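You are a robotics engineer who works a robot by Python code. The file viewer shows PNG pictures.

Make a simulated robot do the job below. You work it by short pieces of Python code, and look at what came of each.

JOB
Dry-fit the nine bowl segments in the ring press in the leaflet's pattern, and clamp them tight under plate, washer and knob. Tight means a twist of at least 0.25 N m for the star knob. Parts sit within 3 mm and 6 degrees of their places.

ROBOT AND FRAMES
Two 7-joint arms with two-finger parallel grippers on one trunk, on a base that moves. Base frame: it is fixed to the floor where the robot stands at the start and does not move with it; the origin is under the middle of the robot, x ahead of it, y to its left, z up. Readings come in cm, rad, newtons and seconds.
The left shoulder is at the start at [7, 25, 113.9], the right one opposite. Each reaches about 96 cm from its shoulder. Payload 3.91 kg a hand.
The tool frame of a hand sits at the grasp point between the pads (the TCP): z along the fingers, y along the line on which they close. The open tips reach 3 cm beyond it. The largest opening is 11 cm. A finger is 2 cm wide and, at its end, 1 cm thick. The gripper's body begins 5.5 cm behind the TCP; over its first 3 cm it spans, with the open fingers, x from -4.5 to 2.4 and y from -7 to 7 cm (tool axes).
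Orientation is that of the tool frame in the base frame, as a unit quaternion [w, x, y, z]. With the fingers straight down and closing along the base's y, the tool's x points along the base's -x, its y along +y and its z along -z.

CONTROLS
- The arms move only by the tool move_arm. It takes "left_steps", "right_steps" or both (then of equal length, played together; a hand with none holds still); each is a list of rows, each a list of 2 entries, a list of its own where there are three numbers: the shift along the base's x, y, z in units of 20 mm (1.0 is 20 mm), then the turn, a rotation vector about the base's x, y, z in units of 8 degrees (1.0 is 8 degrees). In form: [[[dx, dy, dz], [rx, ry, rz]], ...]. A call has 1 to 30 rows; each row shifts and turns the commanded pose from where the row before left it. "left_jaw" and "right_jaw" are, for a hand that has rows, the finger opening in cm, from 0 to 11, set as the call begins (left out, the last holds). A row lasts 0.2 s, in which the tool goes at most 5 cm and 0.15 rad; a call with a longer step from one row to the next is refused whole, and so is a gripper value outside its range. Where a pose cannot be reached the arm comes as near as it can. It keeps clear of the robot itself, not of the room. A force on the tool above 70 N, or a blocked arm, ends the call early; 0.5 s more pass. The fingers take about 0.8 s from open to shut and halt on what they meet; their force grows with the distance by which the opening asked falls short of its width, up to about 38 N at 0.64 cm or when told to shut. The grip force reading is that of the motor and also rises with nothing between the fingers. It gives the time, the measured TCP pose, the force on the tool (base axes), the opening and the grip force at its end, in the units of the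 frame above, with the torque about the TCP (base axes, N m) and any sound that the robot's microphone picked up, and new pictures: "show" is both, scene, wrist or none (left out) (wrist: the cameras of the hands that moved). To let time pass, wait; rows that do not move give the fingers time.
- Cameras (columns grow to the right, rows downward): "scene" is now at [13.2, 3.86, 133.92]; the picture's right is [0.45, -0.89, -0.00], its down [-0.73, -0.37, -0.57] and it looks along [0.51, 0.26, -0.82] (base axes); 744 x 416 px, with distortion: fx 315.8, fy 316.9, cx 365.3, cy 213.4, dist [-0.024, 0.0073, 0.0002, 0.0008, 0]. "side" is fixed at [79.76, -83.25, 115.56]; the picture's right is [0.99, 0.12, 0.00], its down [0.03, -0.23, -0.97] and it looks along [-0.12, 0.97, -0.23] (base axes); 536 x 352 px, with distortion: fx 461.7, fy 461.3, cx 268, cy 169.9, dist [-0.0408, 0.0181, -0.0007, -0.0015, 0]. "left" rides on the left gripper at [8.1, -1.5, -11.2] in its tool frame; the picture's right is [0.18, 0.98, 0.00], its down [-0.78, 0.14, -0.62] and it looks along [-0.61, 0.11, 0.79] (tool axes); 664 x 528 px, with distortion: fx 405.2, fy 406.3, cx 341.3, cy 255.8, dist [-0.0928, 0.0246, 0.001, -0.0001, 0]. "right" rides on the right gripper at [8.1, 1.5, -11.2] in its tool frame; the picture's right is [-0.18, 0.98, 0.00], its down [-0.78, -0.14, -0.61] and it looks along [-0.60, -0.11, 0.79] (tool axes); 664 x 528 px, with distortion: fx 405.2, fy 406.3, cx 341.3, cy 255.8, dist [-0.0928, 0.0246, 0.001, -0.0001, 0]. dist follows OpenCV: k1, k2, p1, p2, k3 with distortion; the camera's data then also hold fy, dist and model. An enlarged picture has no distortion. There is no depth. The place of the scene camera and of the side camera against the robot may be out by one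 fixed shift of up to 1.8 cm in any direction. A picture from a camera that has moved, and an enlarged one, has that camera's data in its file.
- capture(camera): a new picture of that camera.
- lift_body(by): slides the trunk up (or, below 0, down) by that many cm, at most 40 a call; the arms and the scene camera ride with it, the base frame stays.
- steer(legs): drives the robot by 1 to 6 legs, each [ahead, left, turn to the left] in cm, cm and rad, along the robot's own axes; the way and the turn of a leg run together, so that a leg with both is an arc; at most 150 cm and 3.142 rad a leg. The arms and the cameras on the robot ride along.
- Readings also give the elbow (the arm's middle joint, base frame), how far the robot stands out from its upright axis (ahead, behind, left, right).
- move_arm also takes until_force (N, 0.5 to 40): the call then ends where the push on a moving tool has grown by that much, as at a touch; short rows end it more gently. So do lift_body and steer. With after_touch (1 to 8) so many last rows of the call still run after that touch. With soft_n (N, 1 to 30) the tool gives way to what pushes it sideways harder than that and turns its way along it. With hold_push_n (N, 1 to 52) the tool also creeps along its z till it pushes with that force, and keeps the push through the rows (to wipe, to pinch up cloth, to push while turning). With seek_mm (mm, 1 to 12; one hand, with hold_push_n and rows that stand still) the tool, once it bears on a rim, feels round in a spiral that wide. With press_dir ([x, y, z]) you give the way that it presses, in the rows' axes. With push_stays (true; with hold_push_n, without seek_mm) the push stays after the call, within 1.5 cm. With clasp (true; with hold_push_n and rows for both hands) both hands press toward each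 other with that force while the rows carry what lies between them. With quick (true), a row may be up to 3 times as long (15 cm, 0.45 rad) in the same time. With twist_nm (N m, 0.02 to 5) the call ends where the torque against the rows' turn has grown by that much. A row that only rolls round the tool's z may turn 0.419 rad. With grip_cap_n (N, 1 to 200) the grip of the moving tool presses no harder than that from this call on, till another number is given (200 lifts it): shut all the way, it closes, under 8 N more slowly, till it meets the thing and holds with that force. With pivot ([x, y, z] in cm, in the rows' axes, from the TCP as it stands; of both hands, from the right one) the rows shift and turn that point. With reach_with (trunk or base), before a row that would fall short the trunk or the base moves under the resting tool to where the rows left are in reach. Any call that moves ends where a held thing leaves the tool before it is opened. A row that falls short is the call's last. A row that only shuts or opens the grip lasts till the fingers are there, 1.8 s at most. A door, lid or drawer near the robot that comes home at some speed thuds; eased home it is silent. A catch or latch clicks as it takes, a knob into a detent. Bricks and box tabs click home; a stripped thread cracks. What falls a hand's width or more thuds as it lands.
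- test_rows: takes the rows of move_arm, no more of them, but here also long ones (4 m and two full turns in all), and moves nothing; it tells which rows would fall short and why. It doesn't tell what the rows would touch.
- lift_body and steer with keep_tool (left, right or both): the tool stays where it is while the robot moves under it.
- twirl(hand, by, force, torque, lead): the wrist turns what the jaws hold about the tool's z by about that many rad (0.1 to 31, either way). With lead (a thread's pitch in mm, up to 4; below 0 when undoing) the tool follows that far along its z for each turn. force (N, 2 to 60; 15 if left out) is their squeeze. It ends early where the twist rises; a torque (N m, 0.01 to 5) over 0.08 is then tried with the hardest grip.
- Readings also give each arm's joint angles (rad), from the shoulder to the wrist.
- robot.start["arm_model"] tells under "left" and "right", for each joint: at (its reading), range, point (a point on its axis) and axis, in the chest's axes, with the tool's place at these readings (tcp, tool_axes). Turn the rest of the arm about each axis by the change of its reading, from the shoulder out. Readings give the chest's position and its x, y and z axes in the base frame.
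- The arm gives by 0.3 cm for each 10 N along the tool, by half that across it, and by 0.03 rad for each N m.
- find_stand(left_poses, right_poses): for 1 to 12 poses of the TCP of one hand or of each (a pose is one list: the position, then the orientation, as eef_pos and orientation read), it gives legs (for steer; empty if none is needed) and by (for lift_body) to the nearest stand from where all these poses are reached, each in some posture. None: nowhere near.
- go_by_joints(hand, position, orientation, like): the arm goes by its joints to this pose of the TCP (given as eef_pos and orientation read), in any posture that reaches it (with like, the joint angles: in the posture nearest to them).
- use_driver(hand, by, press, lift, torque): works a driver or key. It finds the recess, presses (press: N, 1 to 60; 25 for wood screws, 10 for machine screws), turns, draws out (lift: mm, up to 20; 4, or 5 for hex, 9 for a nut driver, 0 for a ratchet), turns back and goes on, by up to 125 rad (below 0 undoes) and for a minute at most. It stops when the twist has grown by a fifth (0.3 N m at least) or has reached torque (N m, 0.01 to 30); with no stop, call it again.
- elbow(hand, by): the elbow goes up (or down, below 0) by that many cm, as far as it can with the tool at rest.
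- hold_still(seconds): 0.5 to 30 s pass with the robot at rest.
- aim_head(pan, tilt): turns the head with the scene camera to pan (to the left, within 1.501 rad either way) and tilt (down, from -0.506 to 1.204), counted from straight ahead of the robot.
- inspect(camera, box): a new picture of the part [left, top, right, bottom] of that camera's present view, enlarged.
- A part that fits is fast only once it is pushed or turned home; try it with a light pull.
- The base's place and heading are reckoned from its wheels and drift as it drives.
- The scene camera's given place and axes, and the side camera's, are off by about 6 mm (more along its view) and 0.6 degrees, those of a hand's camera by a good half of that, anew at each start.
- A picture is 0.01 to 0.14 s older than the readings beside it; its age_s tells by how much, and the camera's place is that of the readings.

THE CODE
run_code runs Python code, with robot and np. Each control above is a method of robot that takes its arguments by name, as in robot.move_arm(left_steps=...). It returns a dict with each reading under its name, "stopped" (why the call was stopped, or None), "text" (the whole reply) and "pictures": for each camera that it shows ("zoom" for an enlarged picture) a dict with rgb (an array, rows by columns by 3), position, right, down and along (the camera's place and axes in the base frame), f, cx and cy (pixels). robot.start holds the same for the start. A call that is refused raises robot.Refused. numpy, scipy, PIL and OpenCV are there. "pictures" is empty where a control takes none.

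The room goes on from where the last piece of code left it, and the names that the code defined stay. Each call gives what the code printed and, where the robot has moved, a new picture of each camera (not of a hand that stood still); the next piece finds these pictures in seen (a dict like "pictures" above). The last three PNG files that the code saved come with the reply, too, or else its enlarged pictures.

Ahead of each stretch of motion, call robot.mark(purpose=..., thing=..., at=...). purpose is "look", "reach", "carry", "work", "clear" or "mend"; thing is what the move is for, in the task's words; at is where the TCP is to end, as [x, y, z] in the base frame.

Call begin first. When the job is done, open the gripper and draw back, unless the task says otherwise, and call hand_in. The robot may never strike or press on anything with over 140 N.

Request:
begin()

```text
The code runs in /workdir/runs/start0.
time: 0.0
left_eef_pos: [53.05, 25.11, 112.09]
left_orientation: [-0.001, 0.0, 1.0, -0.001]
left_contact_force: [0.2, -0.2, -0.2]
left_ft_torque: [0.01, -0.02, 0.04]
left_finger_gap: 11.0
left_finger_force: 0.1
left_joint angles: [1.587, 0.836, -1.115, 1.874, -1.412, 2.011, -2.066]
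left_elbow: [35.0, 53.48, 115.35]
right_eef_pos: [52.57, -24.14, 112.14]
right_orientation: [0.0, 0.0, 1.0, 0.0]
right_contact_force: [0.6, -0.8, 0.2]
right_ft_torque: [0.01, 0.02, -0.01]
right_finger_gap: 10.98
right_finger_force: 0.0
right_joint angles: [1.588, 0.822, -1.112, 1.894, 1.74, -2.011, 1.112]
right_elbow: [35.36, -53.34, 115.19]
trunk travel left (down, up): [-57.4, 36.6]
robot x, y, heading: [0.02, -0.21, 0.0]
stands out: [58.6, 29.0, 61.8, 61.3]
chest position: [0.58, 0.01, 113.78]
chest axes: [[1.0, 0.0, -0.0039], [0.0, 1.0, 0.0], [0.0039, 0.0, 1.0]]
head pan, tilt: [0.464, 0.958]
at 0 s; pictures: scene, right, left, side
```

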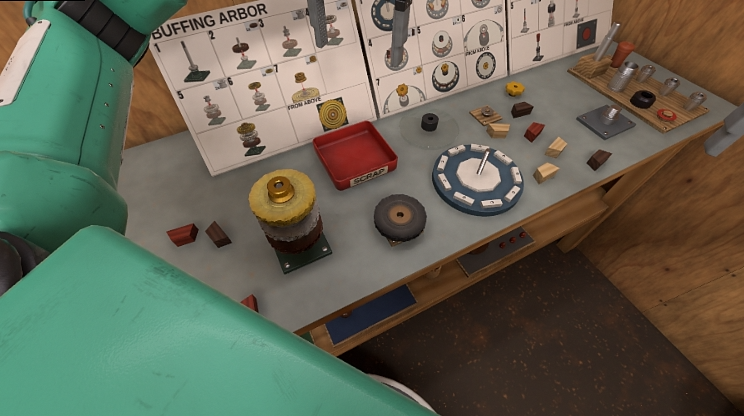

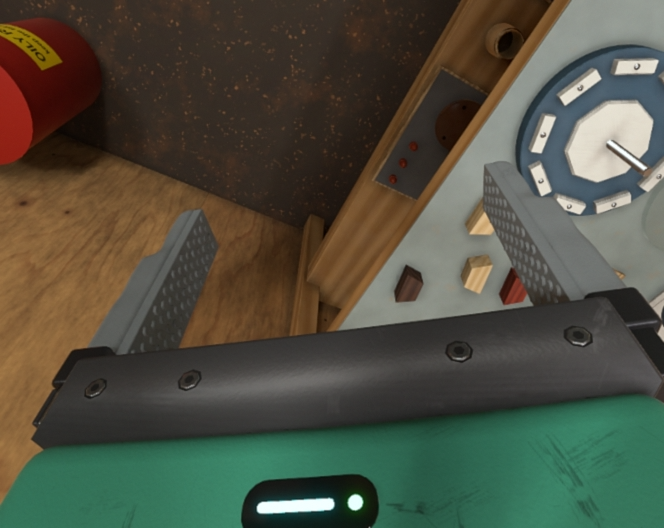

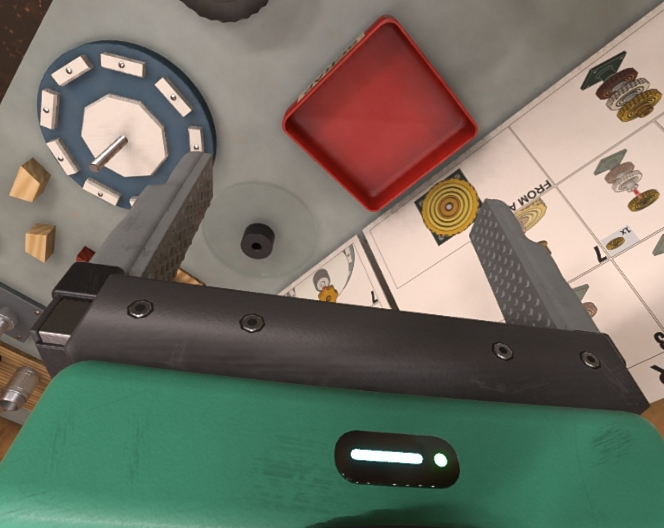

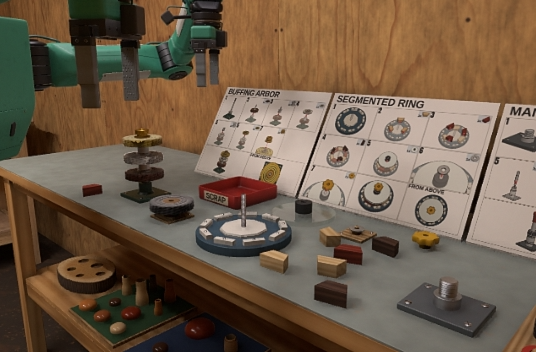

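```python
from PIL import Image
import cv2, json
print(robot.start.keys())
print(robot.start['text'])
print(robot.start['arm_model'])
def save(p,name):
    Image.fromarray(np.asarray(p['rgb']).astype(np.uint8)).save(name)
r=robot.inspect(camera='side',box=[295,85,505,245]); print(r['text']); 
p=r['pictures']['zoom']; print({k:v for k,v in p.items() if k!='rgb'}, p['rgb'].shape)
save(p,'a.png')
r=robot.inspect(camera='scene',box=[400,60,640,230]); save(r['pictures']['zoom'],'b.png')
r=robot.inspect(camera='side',box=[185,180,455,320]); save(r['pictures']['zoom'],'c.png')
```

```text
dict_keys(['stopped', 'text', 'time', 'left_eef_pos', 'left_orientation', 'left_contact_force', 'left_ft_torque', 'left_finger_gap', 'left_finger_force', 'left_joint angles', 'left_elbow', 'right_eef_pos', 'right_orientation', 'right_contact_force', 'right_ft_torque', 'right_finger_gap', 'right_finger_force', 'right_joint angles', 'right_elbow', 'trunk travel left (down, up)', 'robot x, y, heading', 'stands out', 'chest position', 'chest axes', 'head pan, tilt', 'pictures', 'arm_model'])
time: 0.0
left_eef_pos: [53.05, 25.11, 112.09]
left_orientation: [-0.001, 0.0, 1.0, -0.001]
left_contact_force: [0.2, -0.2, -0.2]
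left_ft_torque: [0.01, -0.02, 0.04]
left_finger_gap: 11.0
left_finger_force: 0.1
left_joint angles: [1.587, 0.836, -1.115, 1.874, -1.412, 2.011, -2.066]
left_elbow: [35.0, 53.48, 115.35]
right_eef_pos: [52.57, -24.14, 112.14]
right_orientation: [0.0, 0.0, 1.0, 0.0]
right_contact_force: [0.6, -0.8, 0.2]
right_ft_torque: [0.01, 0.02, -0.01]
right_finger_gap: 10.98
right_finger_force: 0.0
right_joint angles: [1.588, 0.822, -1.112, 1.894, 1.74, -2.011, 1.112]
right_elbow: [35.36, -53.34, 115.19]
trunk travel left (down, up): [-57.4, 36.6]
robot x, y, heading: [0.02, -0.21, 0.0]
stands out: [58.6, 29.0, 61.8, 61.3]
chest position: [0.58, 0.01, 113.78]
chest axes: [[1.0, 0.0, -0.0039], [0.0, 1.0, 0.0], [0.0039, 0.0, 1.0]]
head pan, tilt: [0.464, 0.958]
{'left': {'at': [1.58685, 0.83671, -1.11492, 1.87379, -1.41284, 2.01097, -2.06699], 'range': [[-1.15192, 2.96706], [-0.40143, 2.56563], [-2.56563, 2.56563], [0.03491, 2.51327], [-2.86234, 2.86234], [-2.00713, 2.00713], [-3.00197, 3.00197]], 'point': [[6.56, 17.44, 0.06], [6.56, 25.0, 0.06], [14.6, 33.9, 0.22], [34.66, 53.49, 1.5], [41.4, 45.13, 6.88], [52.17, 25.11, 17.66], [52.2, 25.11, 12.16]], 'axis': [[0.0, -1.0, 0.0], [-0.0199, 0.0, 0.9998], [-0.6698, -0.7424, -0.0134], [0.3447, -0.2949, -0.8912], [-0.4278, 0.7957, -0.4288], [0.8794, 0.4761, 0.006], [-0.0067, -0.0001, 1.0]], 'slides': [False, False, False, False, False, False, False], 'tcp': [52.29, 25.11, -1.34], 'tool_axes': [[-1.0, -0.0001, -0.0067], [-0.0001, 1.0, 0.0001], [0.0067, 0.0001, -1.0]]}, 'right': {'at': [1.58808, 0.8217, -1.1116, 1.89298, 1.74009, -2.01097, 1.11177], 'range': [[-1.15192, 2.96706], [-0.40143, 2.56563], [-2.56563, 2.56563], [0.03491, 2.51327], [-2.86234, 2.86234], [-2.00713, 2.00713], [-3.00197, 3.00197]], 'point': [[6.56, -17.44, 0.06], [6.56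, -25.0, 0.06], [14.73, -33.79, 0.23], [35.08, -53.08, 1.55], [41.5, -44.48, 6.94], [51.52, -24.08, 17.74], [51.55, -24.08, 12.24]], 'axis': [[0.0, -1.0, 0.0], [0.0212, 0.0, -0.9998], [0.6808, -0.7323, 0.0144], [-0.3435, -0.3019, 0.8893], [0.3981, 0.8108, 0.429], [0.8963, -0.4434, 0.0063], [0.0071, 0.0002, -1.0]], 'slides': [False, False, False, False, False, False, False], 'tcp': [51.65, -24.08, -1.26], 'tool_axes': [[-1.0, 0.0003, -0.0071], [0.0003, 1.0, 0.0002], [0.0071, 0.0002, -1.0]]}}
2.16 times; it has an f, cx and cy of its own
{'position': array([ 79.76, -83.25, 115.56]), 'right': array([0.9924, 0.123 , 0.    ]), 'down': array([ 0.0285, -0.2298, -0.9728]), 'along': array([-0.1196,  0.9654, -0.2315]), 'f': 999.5, 'cx': -21.3, 'cy': 185.8, 'age_s': 0.053} (351, 536, 3)
at 0 s; pictures: a.png, b.png, c.png
```

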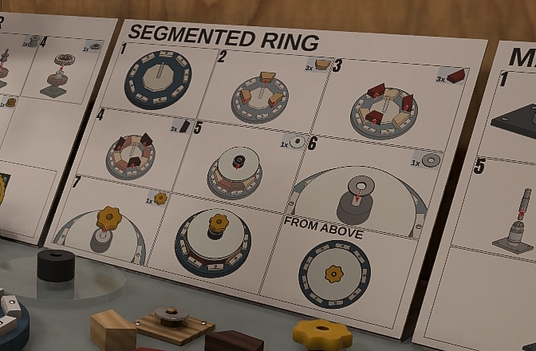

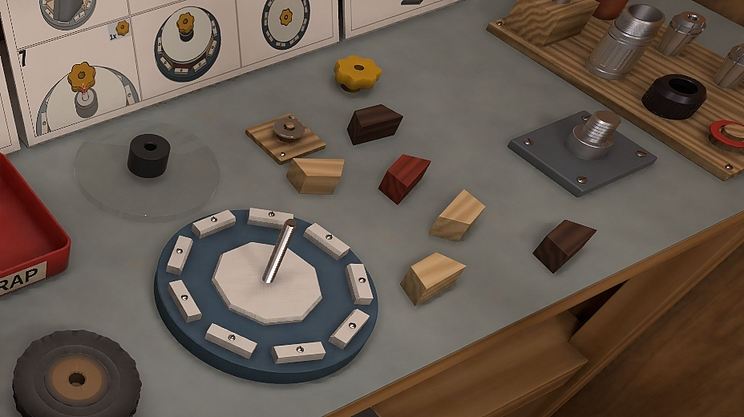

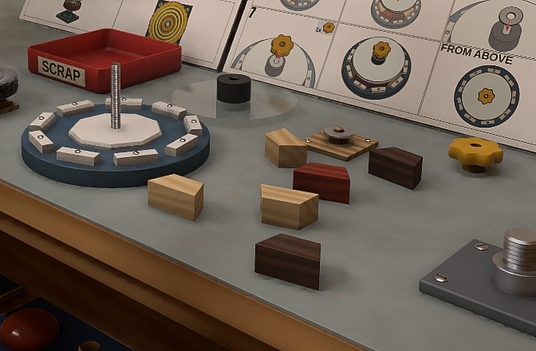

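```python
def zoom(cam,box,name=None,scale=1):
    r=robot.inspect(camera=cam,box=[int(b) for b in box]); p=r['pictures']['zoom']
    if name:
        im=Image.fromarray(np.asarray(p['rgb']).astype(np.uint8))
        if scale!=1: im=im.resize((int(im.width*scale),int(im.height*scale)),Image.LANCZOS)
        im.save(name)
    return p
z=zoom('side',[372,105,442,150],'a.png',2)
z=zoom('side',[425,108,495,153],'b.png',2)
z=zoom('side',[312,130,382,175],'c.png',2)
```

```text
at 0 s; pictures: a.png, b.png, c.png
```

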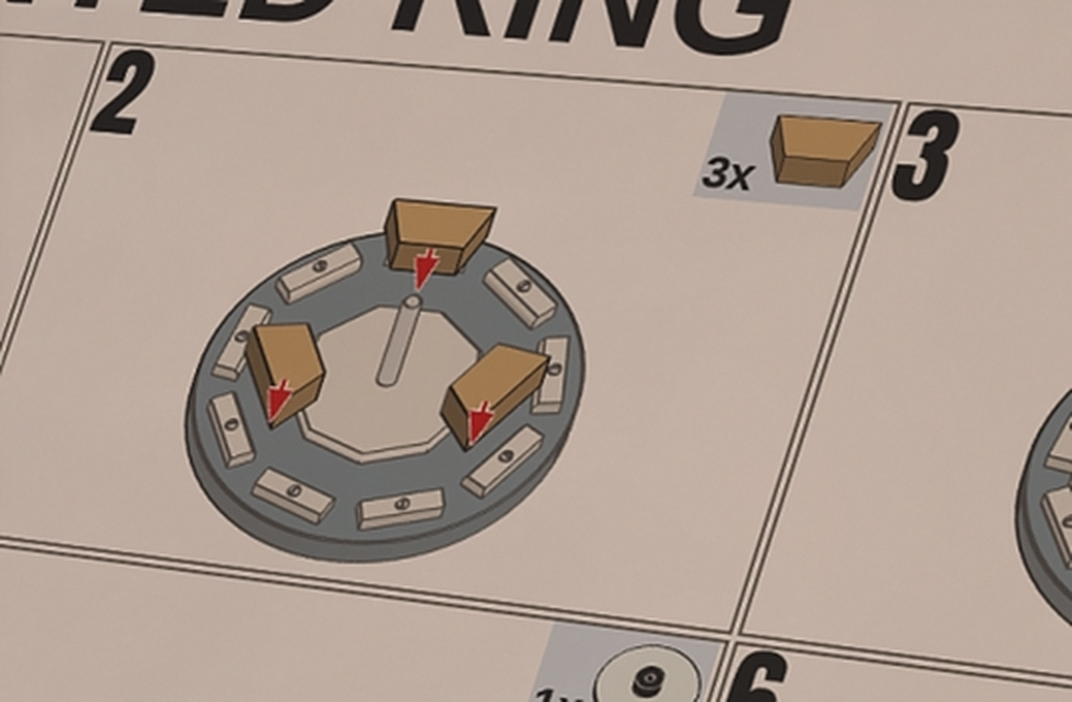

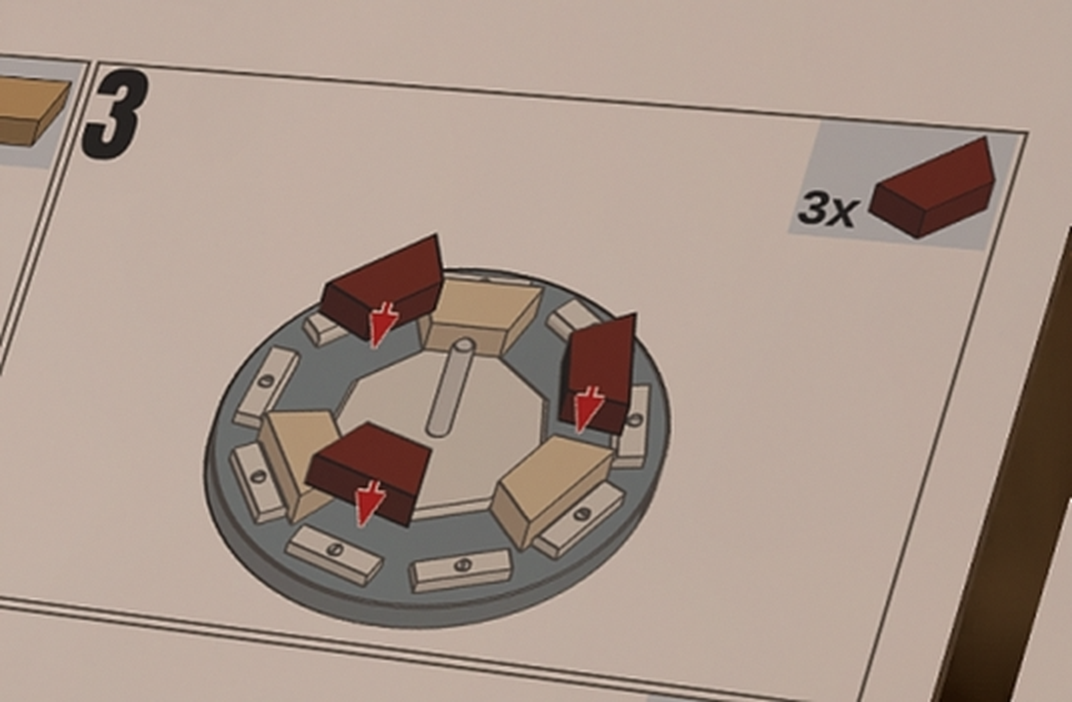

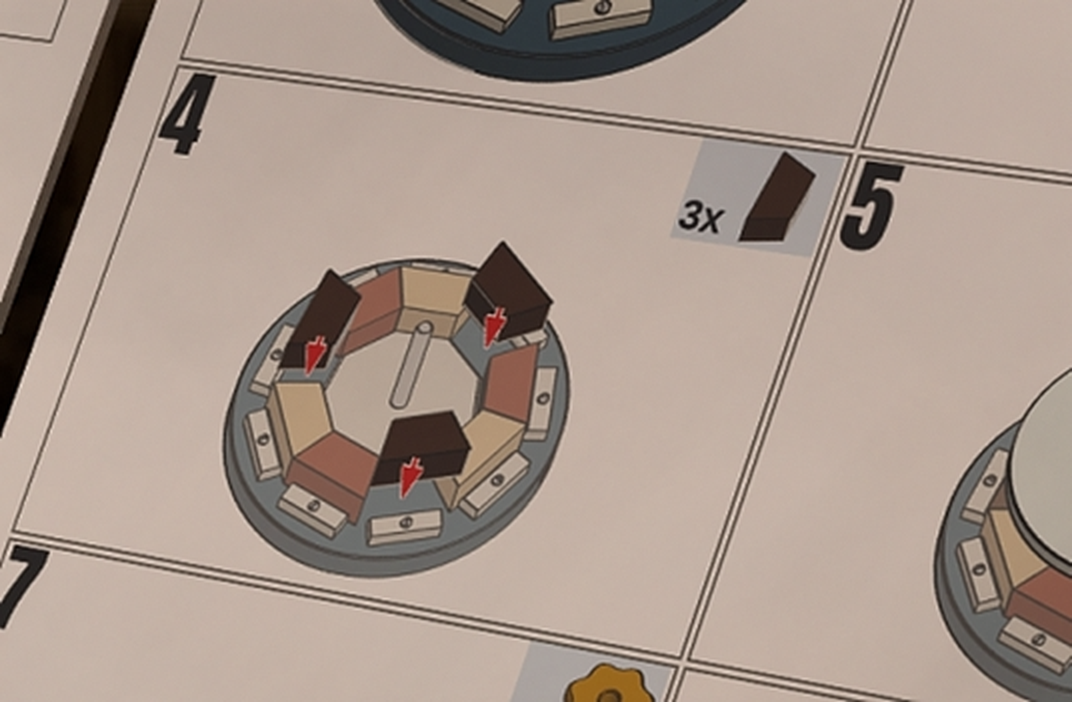

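```python
z=zoom('side',[322,98,392,143],'a.png',2)
z=zoom('side',[360,135,480,205],'b.png',2)
z=zoom('side',[295,160,470,240],'c.png',2)
```

```text
at 0 s; pictures: a.png, b.png, c.png
```

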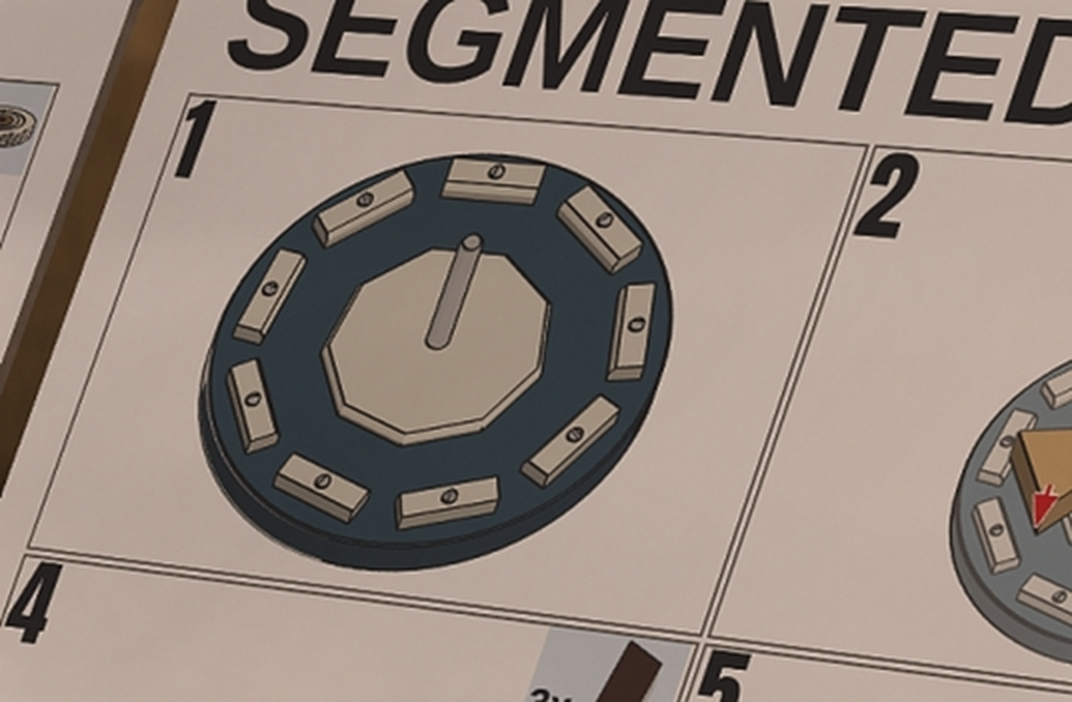

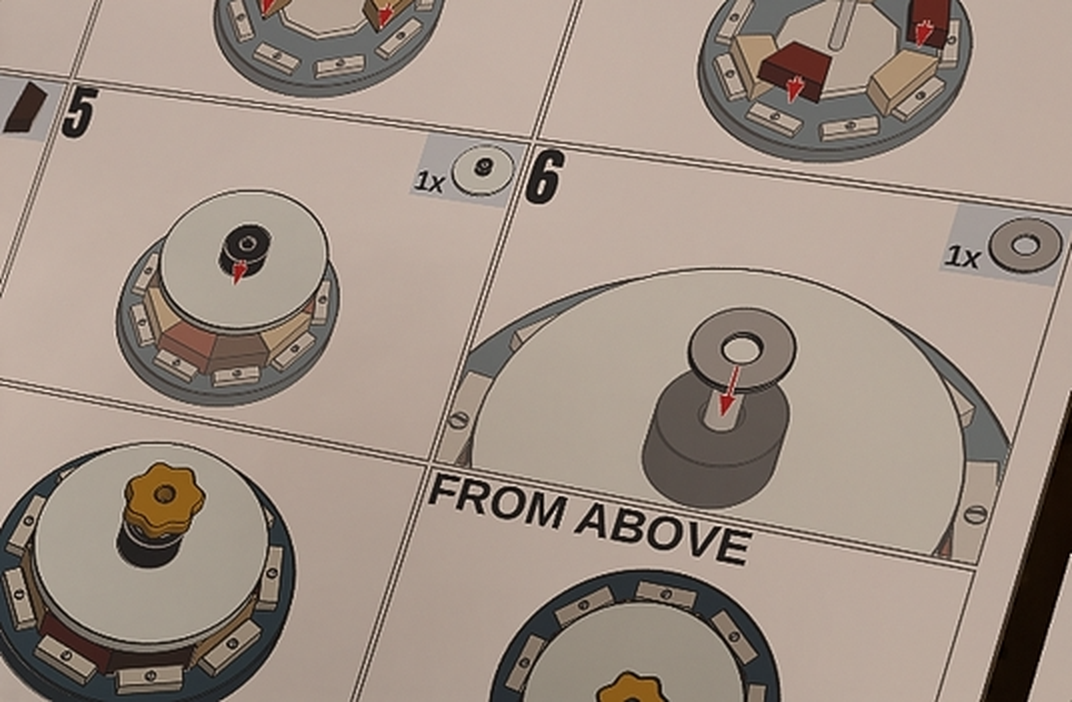

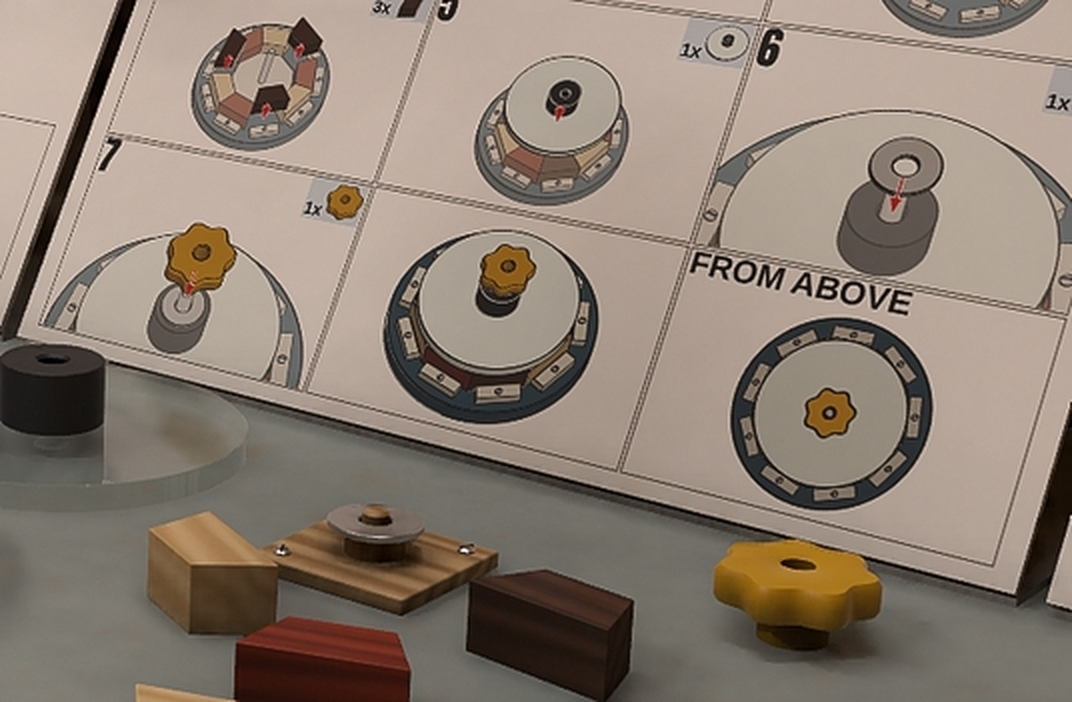

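```python
z=zoom('scene',[140,200,350,320],'a.png',1.5)
z=zoom('scene',[415,140,545,220],'b.png',1.5)
z=zoom('side',[190,190,300,260],'c.png',2)
```

```text
at 0 s; pictures: a.png, b.png, c.png
```

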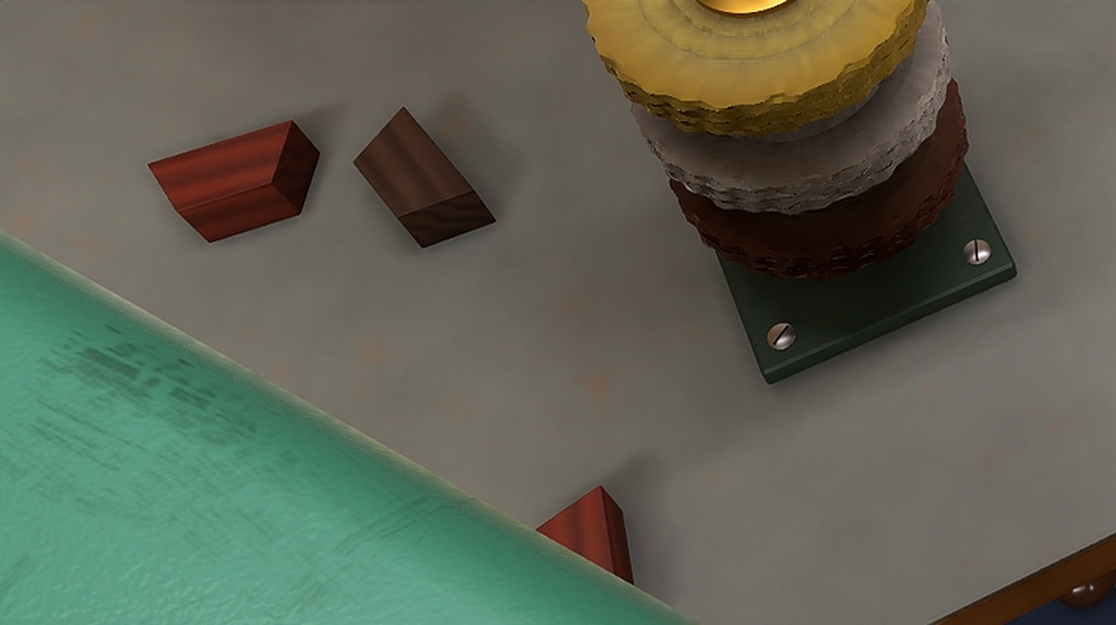

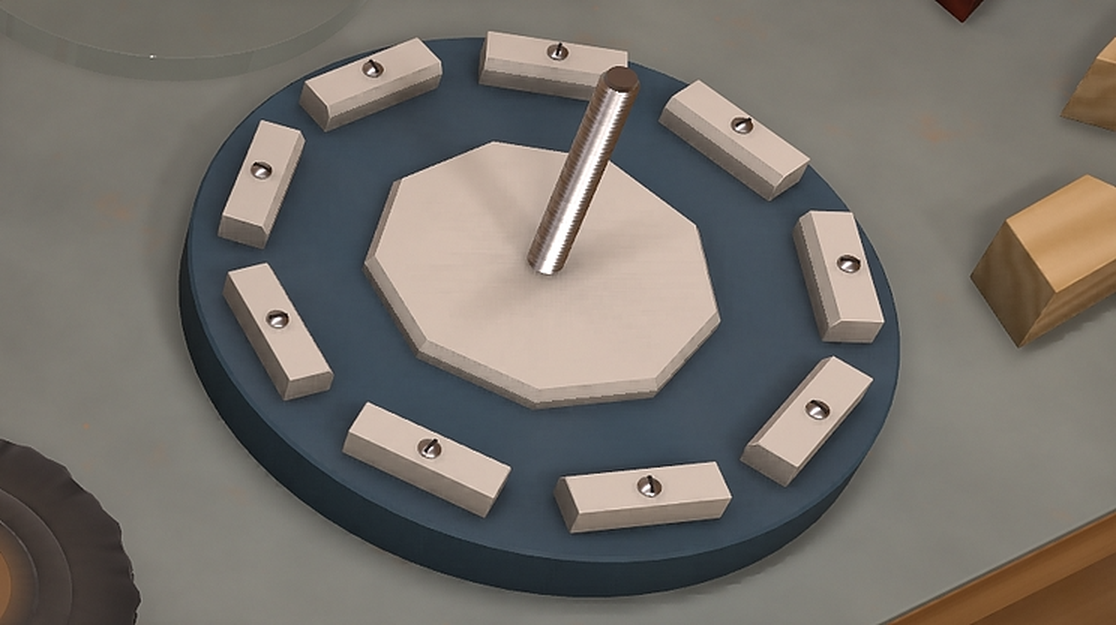

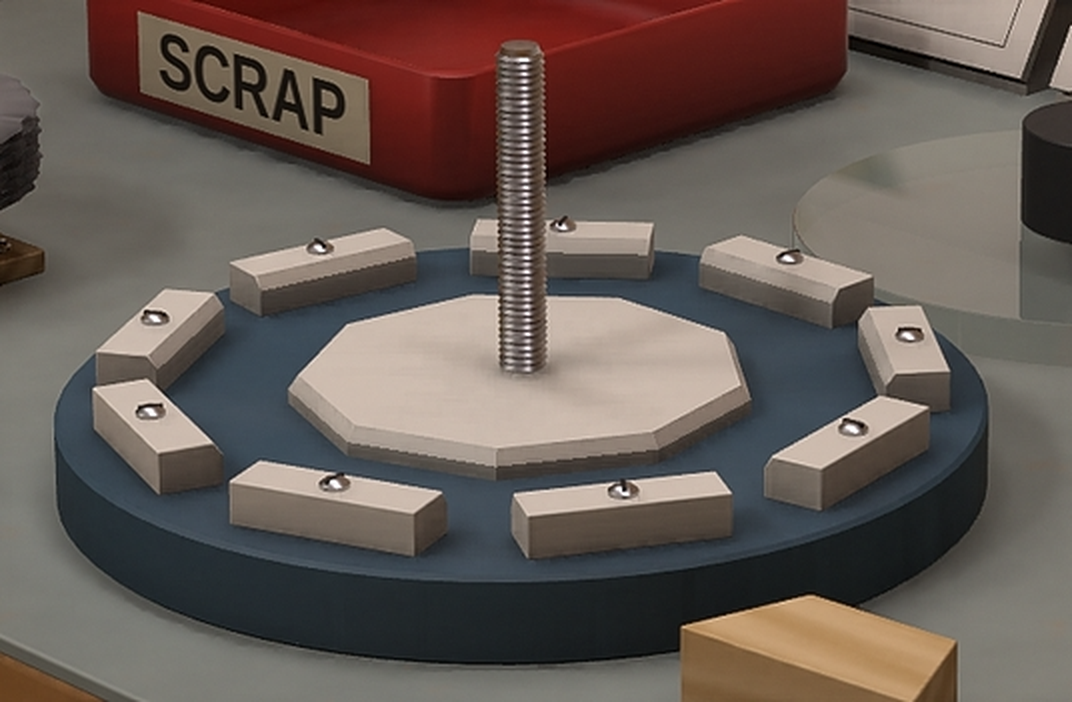

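```python
Z={}
Z['sc_press']=zoom('scene',[415,140,545,220])
Z['si_press']=zoom('side',[190,190,300,260])
Z['l_press']=zoom('left',[20,30,250,215],'a.png',1.5)
Z['r_press']=zoom('right',[450,40,664,220],'b.png',1.5)
Z['r_seg']=zoom('right',[380,190,540,320],'c.png',1.5)
for k,p in Z.items(): print(k,{k:v for k,v in p.items() if k!='rgb'}, p['rgb'].shape)
for k,p in robot.start['pictures'].items(): print(k,{k:v for k,v in p.items() if k!='rgb'}, p['rgb'].shape)
```

```text
sc_press {'position': array([ 13.2 ,   3.86, 133.92]), 'right': array([ 0.4485, -0.8938, -0.0017]), 'down': array([-0.7334, -0.3669, -0.5723]), 'along': array([ 0.5109,  0.2579, -0.82  ]), 'f': 1639.8, 'cx': -227.0, 'cy': 382.6, 'age_s': 0.032} (417, 744, 3)
si_press {'position': array([ 79.76, -83.25, 115.56]), 'right': array([0.9924, 0.123 , 0.    ]), 'down': array([ 0.0285, -0.2298, -0.9728]), 'along': array([-0.1196,  0.9654, -0.2315]), 'f': 2243.5, 'cx': 379.7, 'cy': -93.0, 'age_s': 0.053} (351, 536, 3)
l_press {'position': array([ 45.12,  23.67, 123.2 ]), 'right': array([-1.783e-01,  9.840e-01,  9.000e-04]), 'down': array([0.776, 0.14 , 0.615]), 'along': array([ 0.605 ,  0.1104, -0.7885]), 'f': 1047.9, 'cx': 898.8, 'cy': 629.4, 'age_s': 0.028} (524, 664, 3)
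r_press {'position': array([ 44.36, -22.63, 123.43]), 'right': array([ 1.794e-01,  9.837e-01, -8.000e-04]), 'down': array([ 0.7757, -0.141 ,  0.6151]), 'along': array([ 0.6051, -0.111 , -0.7883]), 'f': 1080.0, 'cx': -277.7, 'cy': 619.4, 'age_s': 0.033} (524, 664, 3)
r_seg {'position': array([ 44.36, -22.63, 123.43]), 'right': array([ 1.794e-01,  9.837e-01, -8.000e-04]), 'down': array([ 0.7757, -0.141 ,  0.6151]), 'along': array([ 0.6051, -0.111 , -0.7883]), 'f': 1597.0, 'cx': -145.8, 'cy': 265.4, 'age_s': 0.033} (524, 664, 3)
scene {'position': array([ 13.2 ,   3.86, 133.92]), 'right': array([ 0.4485, -0.8938, -0.0017]), 'down': array([-0.7334, -0.3669, -0.5723]), 'along': array([ 0.5109,  0.2579, -0.82  ]), 'f': 315.8, 'cx': 365.3, 'cy': 213.4, 'fy': 316.9, 'dist': array([-0.024 ,  0.0073,  0.0002,  0.0008,  0.    ]), 'model': 'radial', 'age_s': 0.032} (416, 744, 3)
right {'position': array([ 44.36, -22.63, 123.43]), 'right': array([ 1.794e-01,  9.837e-01, -8.000e-04]), 'down': array([ 0.7757, -0.141 ,  0.6151]), 'along': array([ 0.6051, -0.111 , -0.7883]), 'f': 405.2, 'cx': 341.3, 'cy': 255.8, 'fy': 406.3, 'dist': array([-0.0928,  0.0246,  0.001 , -0.0001,  0.    ]), 'model': 'radial', 'age_s': 0.033} (528, 664, 3)
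left {'position': array([ 45.12,  23.67, 123.2 ]), 'right': array([-1.783e-01,  9.840e-01,  9.000e-04]), 'down': array([0.776, 0.14 , 0.615]), 'along': array([ 0.605 ,  0.1104, -0.7885]), 'f': 405.2, 'cx': 341.3, 'cy': 255.8, 'fy': 406.3, 'dist': array([-0.0928,  0.0246,  0.001 , -0.0001,  0.    ]), 'model': 'radial', 'age_s': 0.028} (528, 664, 3)
side {'position': array([ 79.76, -83.25, 115.56]), 'right': array([0.9924, 0.123 , 0.    ]), 'down': array([ 0.0285, -0.2298, -0.9728]), 'along': array([-0.1196,  0.9654, -0.2315]), 'f': 461.7, 'cx': 268.0, 'cy': 169.9, 'fy': 461.3, 'dist': array([-0.0408,  0.0181, -0.0007, -0.0015,  0.    ]), 'model': 'radial', 'age_s': 0.053} (352, 536, 3)
at 0 s; pictures: a.png, b.png, c.png
```

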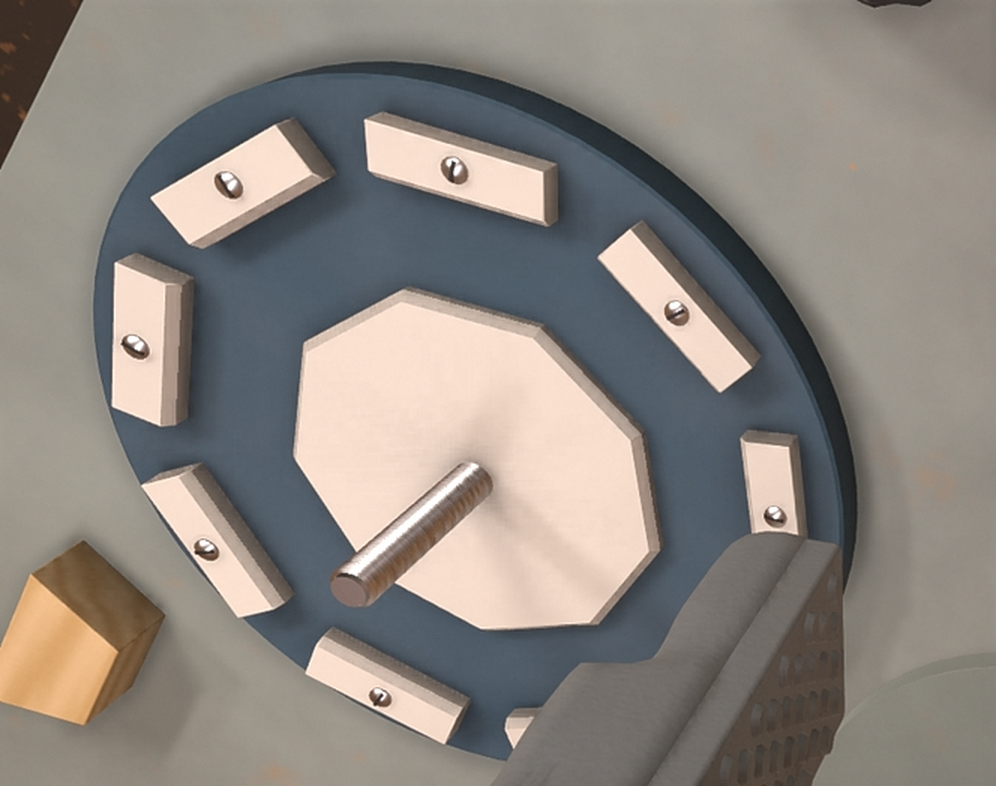

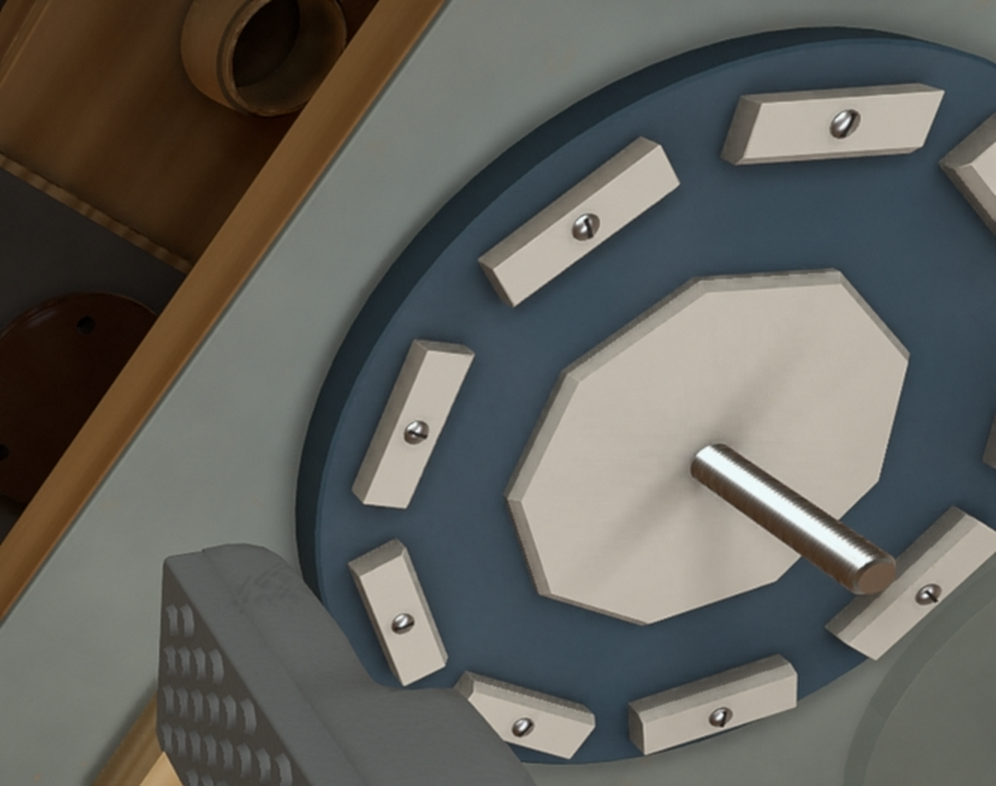

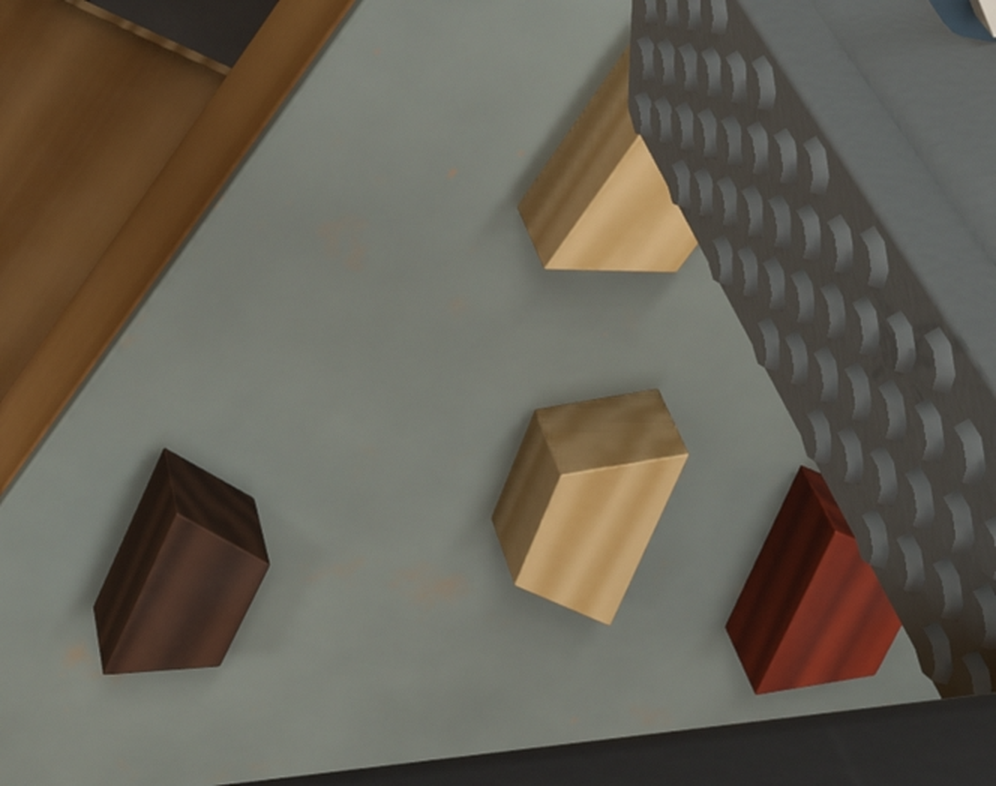

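```python
from scipy.spatial.transform import Rotation as Rot
from scipy.optimize import least_squares
np.set_printoptions(precision=3,suppress=True,linewidth=160)
def camR(p):
    R=np.array([p['right'],p['down'],p['along']],float).T
    U,_,V=np.linalg.svd(R); return U@V
def ray(p,uv,s=1):
    u=(uv[0]+0.5)/s-0.5; v=(uv[1]+0.5)/s-0.5
    if 'dist' in p:
        K=np.array([[p['f'],0,p['cx']],[0,p.get('fy',p['f']),p['cy']],[0,0,1]])
        x,y=cv2.undistortPoints(np.array([[[u,v]]],float),K,np.array(p['dist'],float))[0,0]
    else:
        x=(u-p['cx'])/p['f']; y=(v-p['cy'])/p['f']
    d=camR(p)@np.array([x,y,1.]); return np.array(p['position'],float),d/np.linalg.norm(d)
def proj(p,X,s=1):
    X=np.atleast_2d(X); c=(X-np.array(p['position']))@camR(p)
    x=c[:,0]/c[:,2]; y=c[:,1]/c[:,2]
    if 'dist' in p:
        k1,k2,p1,p2,k3=p['dist']; r2=x*x+y*y; k=1+k1*r2+k2*r2**2+k3*r2**3
        x,y=x*k+2*p1*x*y+p2*(r2+2*x*x), y*k+p1*(r2+2*y*y)+2*p2*x*y
    uv=np.stack([p['f']*x+p['cx'],p.get('fy',p['f'])*y+p['cy']],1)
    return (uv+0.5)*s-0.5
def tri(rays):
    A=np.zeros((3,3));b=np.zeros(3)
    for o,d in rays:
        M=np.eye(3)-np.outer(d,d);A+=M;b+=M@o
    X=np.linalg.solve(A,b)
    return X,[float(np.round(np.linalg.norm(np.cross(X-o,d)),2)) for o,d in rays]
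def onz(p,uv,z,s=1):
    o,d=ray(p,uv,s); return o+d*(z-o[2])/d[2]
rs=[ray(Z['sc_press'],(621,79),1.5),ray(Z['si_press'],(519,47),2),ray(Z['l_press'],(349,589),1.5),ray(Z['r_press'],(876,575),1.5)]
print(tri(rs),tri(rs[:2]),tri(rs[2:]))
scr={'sc_press':([(558,51),(373,68),(261,170),(277,319),(429,448),(649,486),(817,409),(848,263),(742,124)],1.5),
'si_press':([(562,224),(319,246),(154,317),(150,411),(334,482),(623,490),(852,427),(908,334),(789,257)],2),
'l_press':([(228,184),(454,170),(677,312),(775,516),(380,697),(206,549),(135,346)],1.5),
'r_press':([(845,123),(585,226),(416,432),(402,622),(522,727),(720,716),(928,594)],1.5)}
top=tri(rs[2:])[0]
for k,(pts,s) in scr.items():
    print(k)
    for uv in pts:
        X=onz(Z[k],uv,top[2]-6.3,s); d=X-top
        print(uv,X,np.round(np.degrees(np.arctan2(d[1],d[0])),1),np.round(np.hypot(d[0],d[1]),2))
```

```text
(array([64.833,  3.111, 89.851]), [0.45, 0.7, 0.78, 0.55]) (array([64.406,  2.682, 90.22 ]), [0.3, 0.3]) (array([65.475,  3.451, 89.079]), [0.34, 0.34])
sc_press
(558, 51) [73.979  4.559 82.779] 7.4 8.58
(373, 68) [70.824  9.262 82.779] 47.4 7.9
(261, 170) [65.369 10.88  82.779] 90.8 7.43
(277, 319) [60.203  8.676 82.779] 135.3 7.42
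(429, 448) [57.719  3.679 82.779] 178.3 7.76
(649, 486) [59.058 -1.79  82.779] -140.8 8.29
(817, 409) [63.604 -5.158 82.779] -102.3 8.81
(848, 263) [69.251 -4.849 82.779] -65.5 9.12
(742, 124) [73.368 -1.011 82.779] -29.5 9.07
si_press
(562, 224) [63.304 12.848 82.779] 103.0 9.64
(319, 246) [58.14  10.653 82.779] 135.5 10.28
(154, 317) [55.648  5.622 82.779] 167.5 10.06
(150, 411) [56.983  0.156 82.779] -158.8 9.11
(334, 482) [61.5   -3.134 82.779] -121.1 7.69
(623, 490) [67.131 -2.85  82.779] -75.3 6.52
(852, 427) [71.179  1.019 82.779] -23.1 6.2
(908, 334) [71.8    6.556 82.779] 26.1 7.05
(789, 257) [68.71  11.202 82.779] 67.3 8.4
l_press
(228, 184) [58.389 -0.833 82.779] -148.8 8.28
(454, 170) [57.12   4.477 82.779] 173.0 8.42
(677, 312) [59.512  9.384 82.779] 135.1 8.41
(775, 516) [64.5   11.551 82.779] 96.9 8.16
(380, 697) [72.166  0.039 82.779] -27.0 7.51
(206, 549) [68.22  -3.738 82.779] -69.1 7.69
(135, 346) [62.786 -4.079 82.779] -109.7 8.0
r_press
(845, 123) [57.673  4.284 82.779] 173.9 7.85
(585, 226) [58.958 -1.139 82.779] -144.8 7.97
(416, 432) [63.45  -4.43  82.779] -104.4 8.14
(402, 622) [68.986 -4.104 82.779] -65.1 8.33
(522, 727) [73.103 -0.259 82.779] -25.9 8.48
(720, 716) [73.741  5.294 82.779] 12.6 8.47
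(928, 594) [70.683  9.954 82.779] 51.3 8.33
at 0 s; pictures: none, as the robot has not moved
```

```python
def corr(p,c):
    # c: 6 numbers, shift (cm) and rotation (rad) in camera axes
    R=camR(p); q=dict(p)
    q['position']=np.array(p['position'],float)+R@c[:3]
    R2=R@Rot.from_rotvec(c[3:6]).as_matrix()
    q['right'],q['down'],q['along']=R2[:,0],R2[:,1],R2[:,2]
    return q
idx={'sc_press':[0,1,2,3,4,5,6,7,8],'si_press':[2,3,4,5,6,7,8,0,1],'l_press':[5,4,3,2,8,7,6],'r_press':[4,5,6,7,8,0,1]}
tops={'sc_press':(621,79),'si_press':(519,47),'l_press':(349,589),'r_press':(876,575)}
keys=list(idx)
def res(x):
    cx,cy,zs,R,a0,zt=x[:6]; out=[]
    for i,k in enumerate(keys):
        c=x[6+6*i:12+6*i]; q=corr(Z[k],c); s=scr[k][1]
        if i<2: q['position']=q['position']+x[30:33]
        a=a0+np.radians(40)*np.array(idx[k])
        X=np.stack([cx+R*np.cos(a),cy+R*np.sin(a),zs+0*a],1)
        out+=list(((proj(q,X,s)-np.array(scr[k][0]))/1.5).ravel())
        out+=list(((proj(q,[cx,cy,zt],s)-np.array(tops[k]))/1.5).ravel())
        sg=np.array([.35,.35,.5,.006,.006,.006])*(1 if i<2 else .55)
        out+=list(c/sg)
    out+=list(x[30:33]/0.8)
    return np.array(out)
x0=np.zeros(33);x0[:6]=[65.4,3.4,82.8,8.2,.22,89]
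s_=least_squares(res,x0);print(s_.x[:6],np.degrees(s_.x[4]),s_.cost);print(s_.x[6:30].reshape(4,6),s_.x[30:])
print(np.sqrt(np.diag(np.linalg.inv(s_.jac.T@s_.jac)))[:6])
xb=s_.x
```

```text
[65.294  3.252 82.706  8.078  0.235 89.184] 13.469036262088576 10.134317978126198
[[-0.039  0.036 -0.075 -0.003 -0.01   0.002]
 [ 0.178  0.125 -0.029  0.001  0.004 -0.002]
 [-0.089  0.206 -0.326 -0.002 -0.001  0.001]
 [ 0.057 -0.235  0.193  0.005  0.    -0.002]] [ 0.625 -0.044 -0.564]
[0.2   0.156 0.265 0.034 0.002 0.245]
at 0 s; pictures: none, as the robot has not moved
```

```python
CC={'scene':xb[6:12].copy(),'side':xb[12:18].copy(),'left':xb[18:24].copy(),'right':xb[24:30].copy()}
CC['scene'][:3]+=camR(Z['sc_press']).T@xb[30:33]; CC['side'][:3]+=camR(Z['si_press']).T@xb[30:33]
Z['sc_segA']=zoom('scene',[520,115,630,190],'a.png',1.5)
Z['sc_segB']=zoom('scene',[455,75,565,145],'b.png',1.5)
Z['si_seg']=zoom('side',[250,220,410,315],'c.png',2)
```

```text
at 0 s; pictures: a.png, b.png, c.png
```

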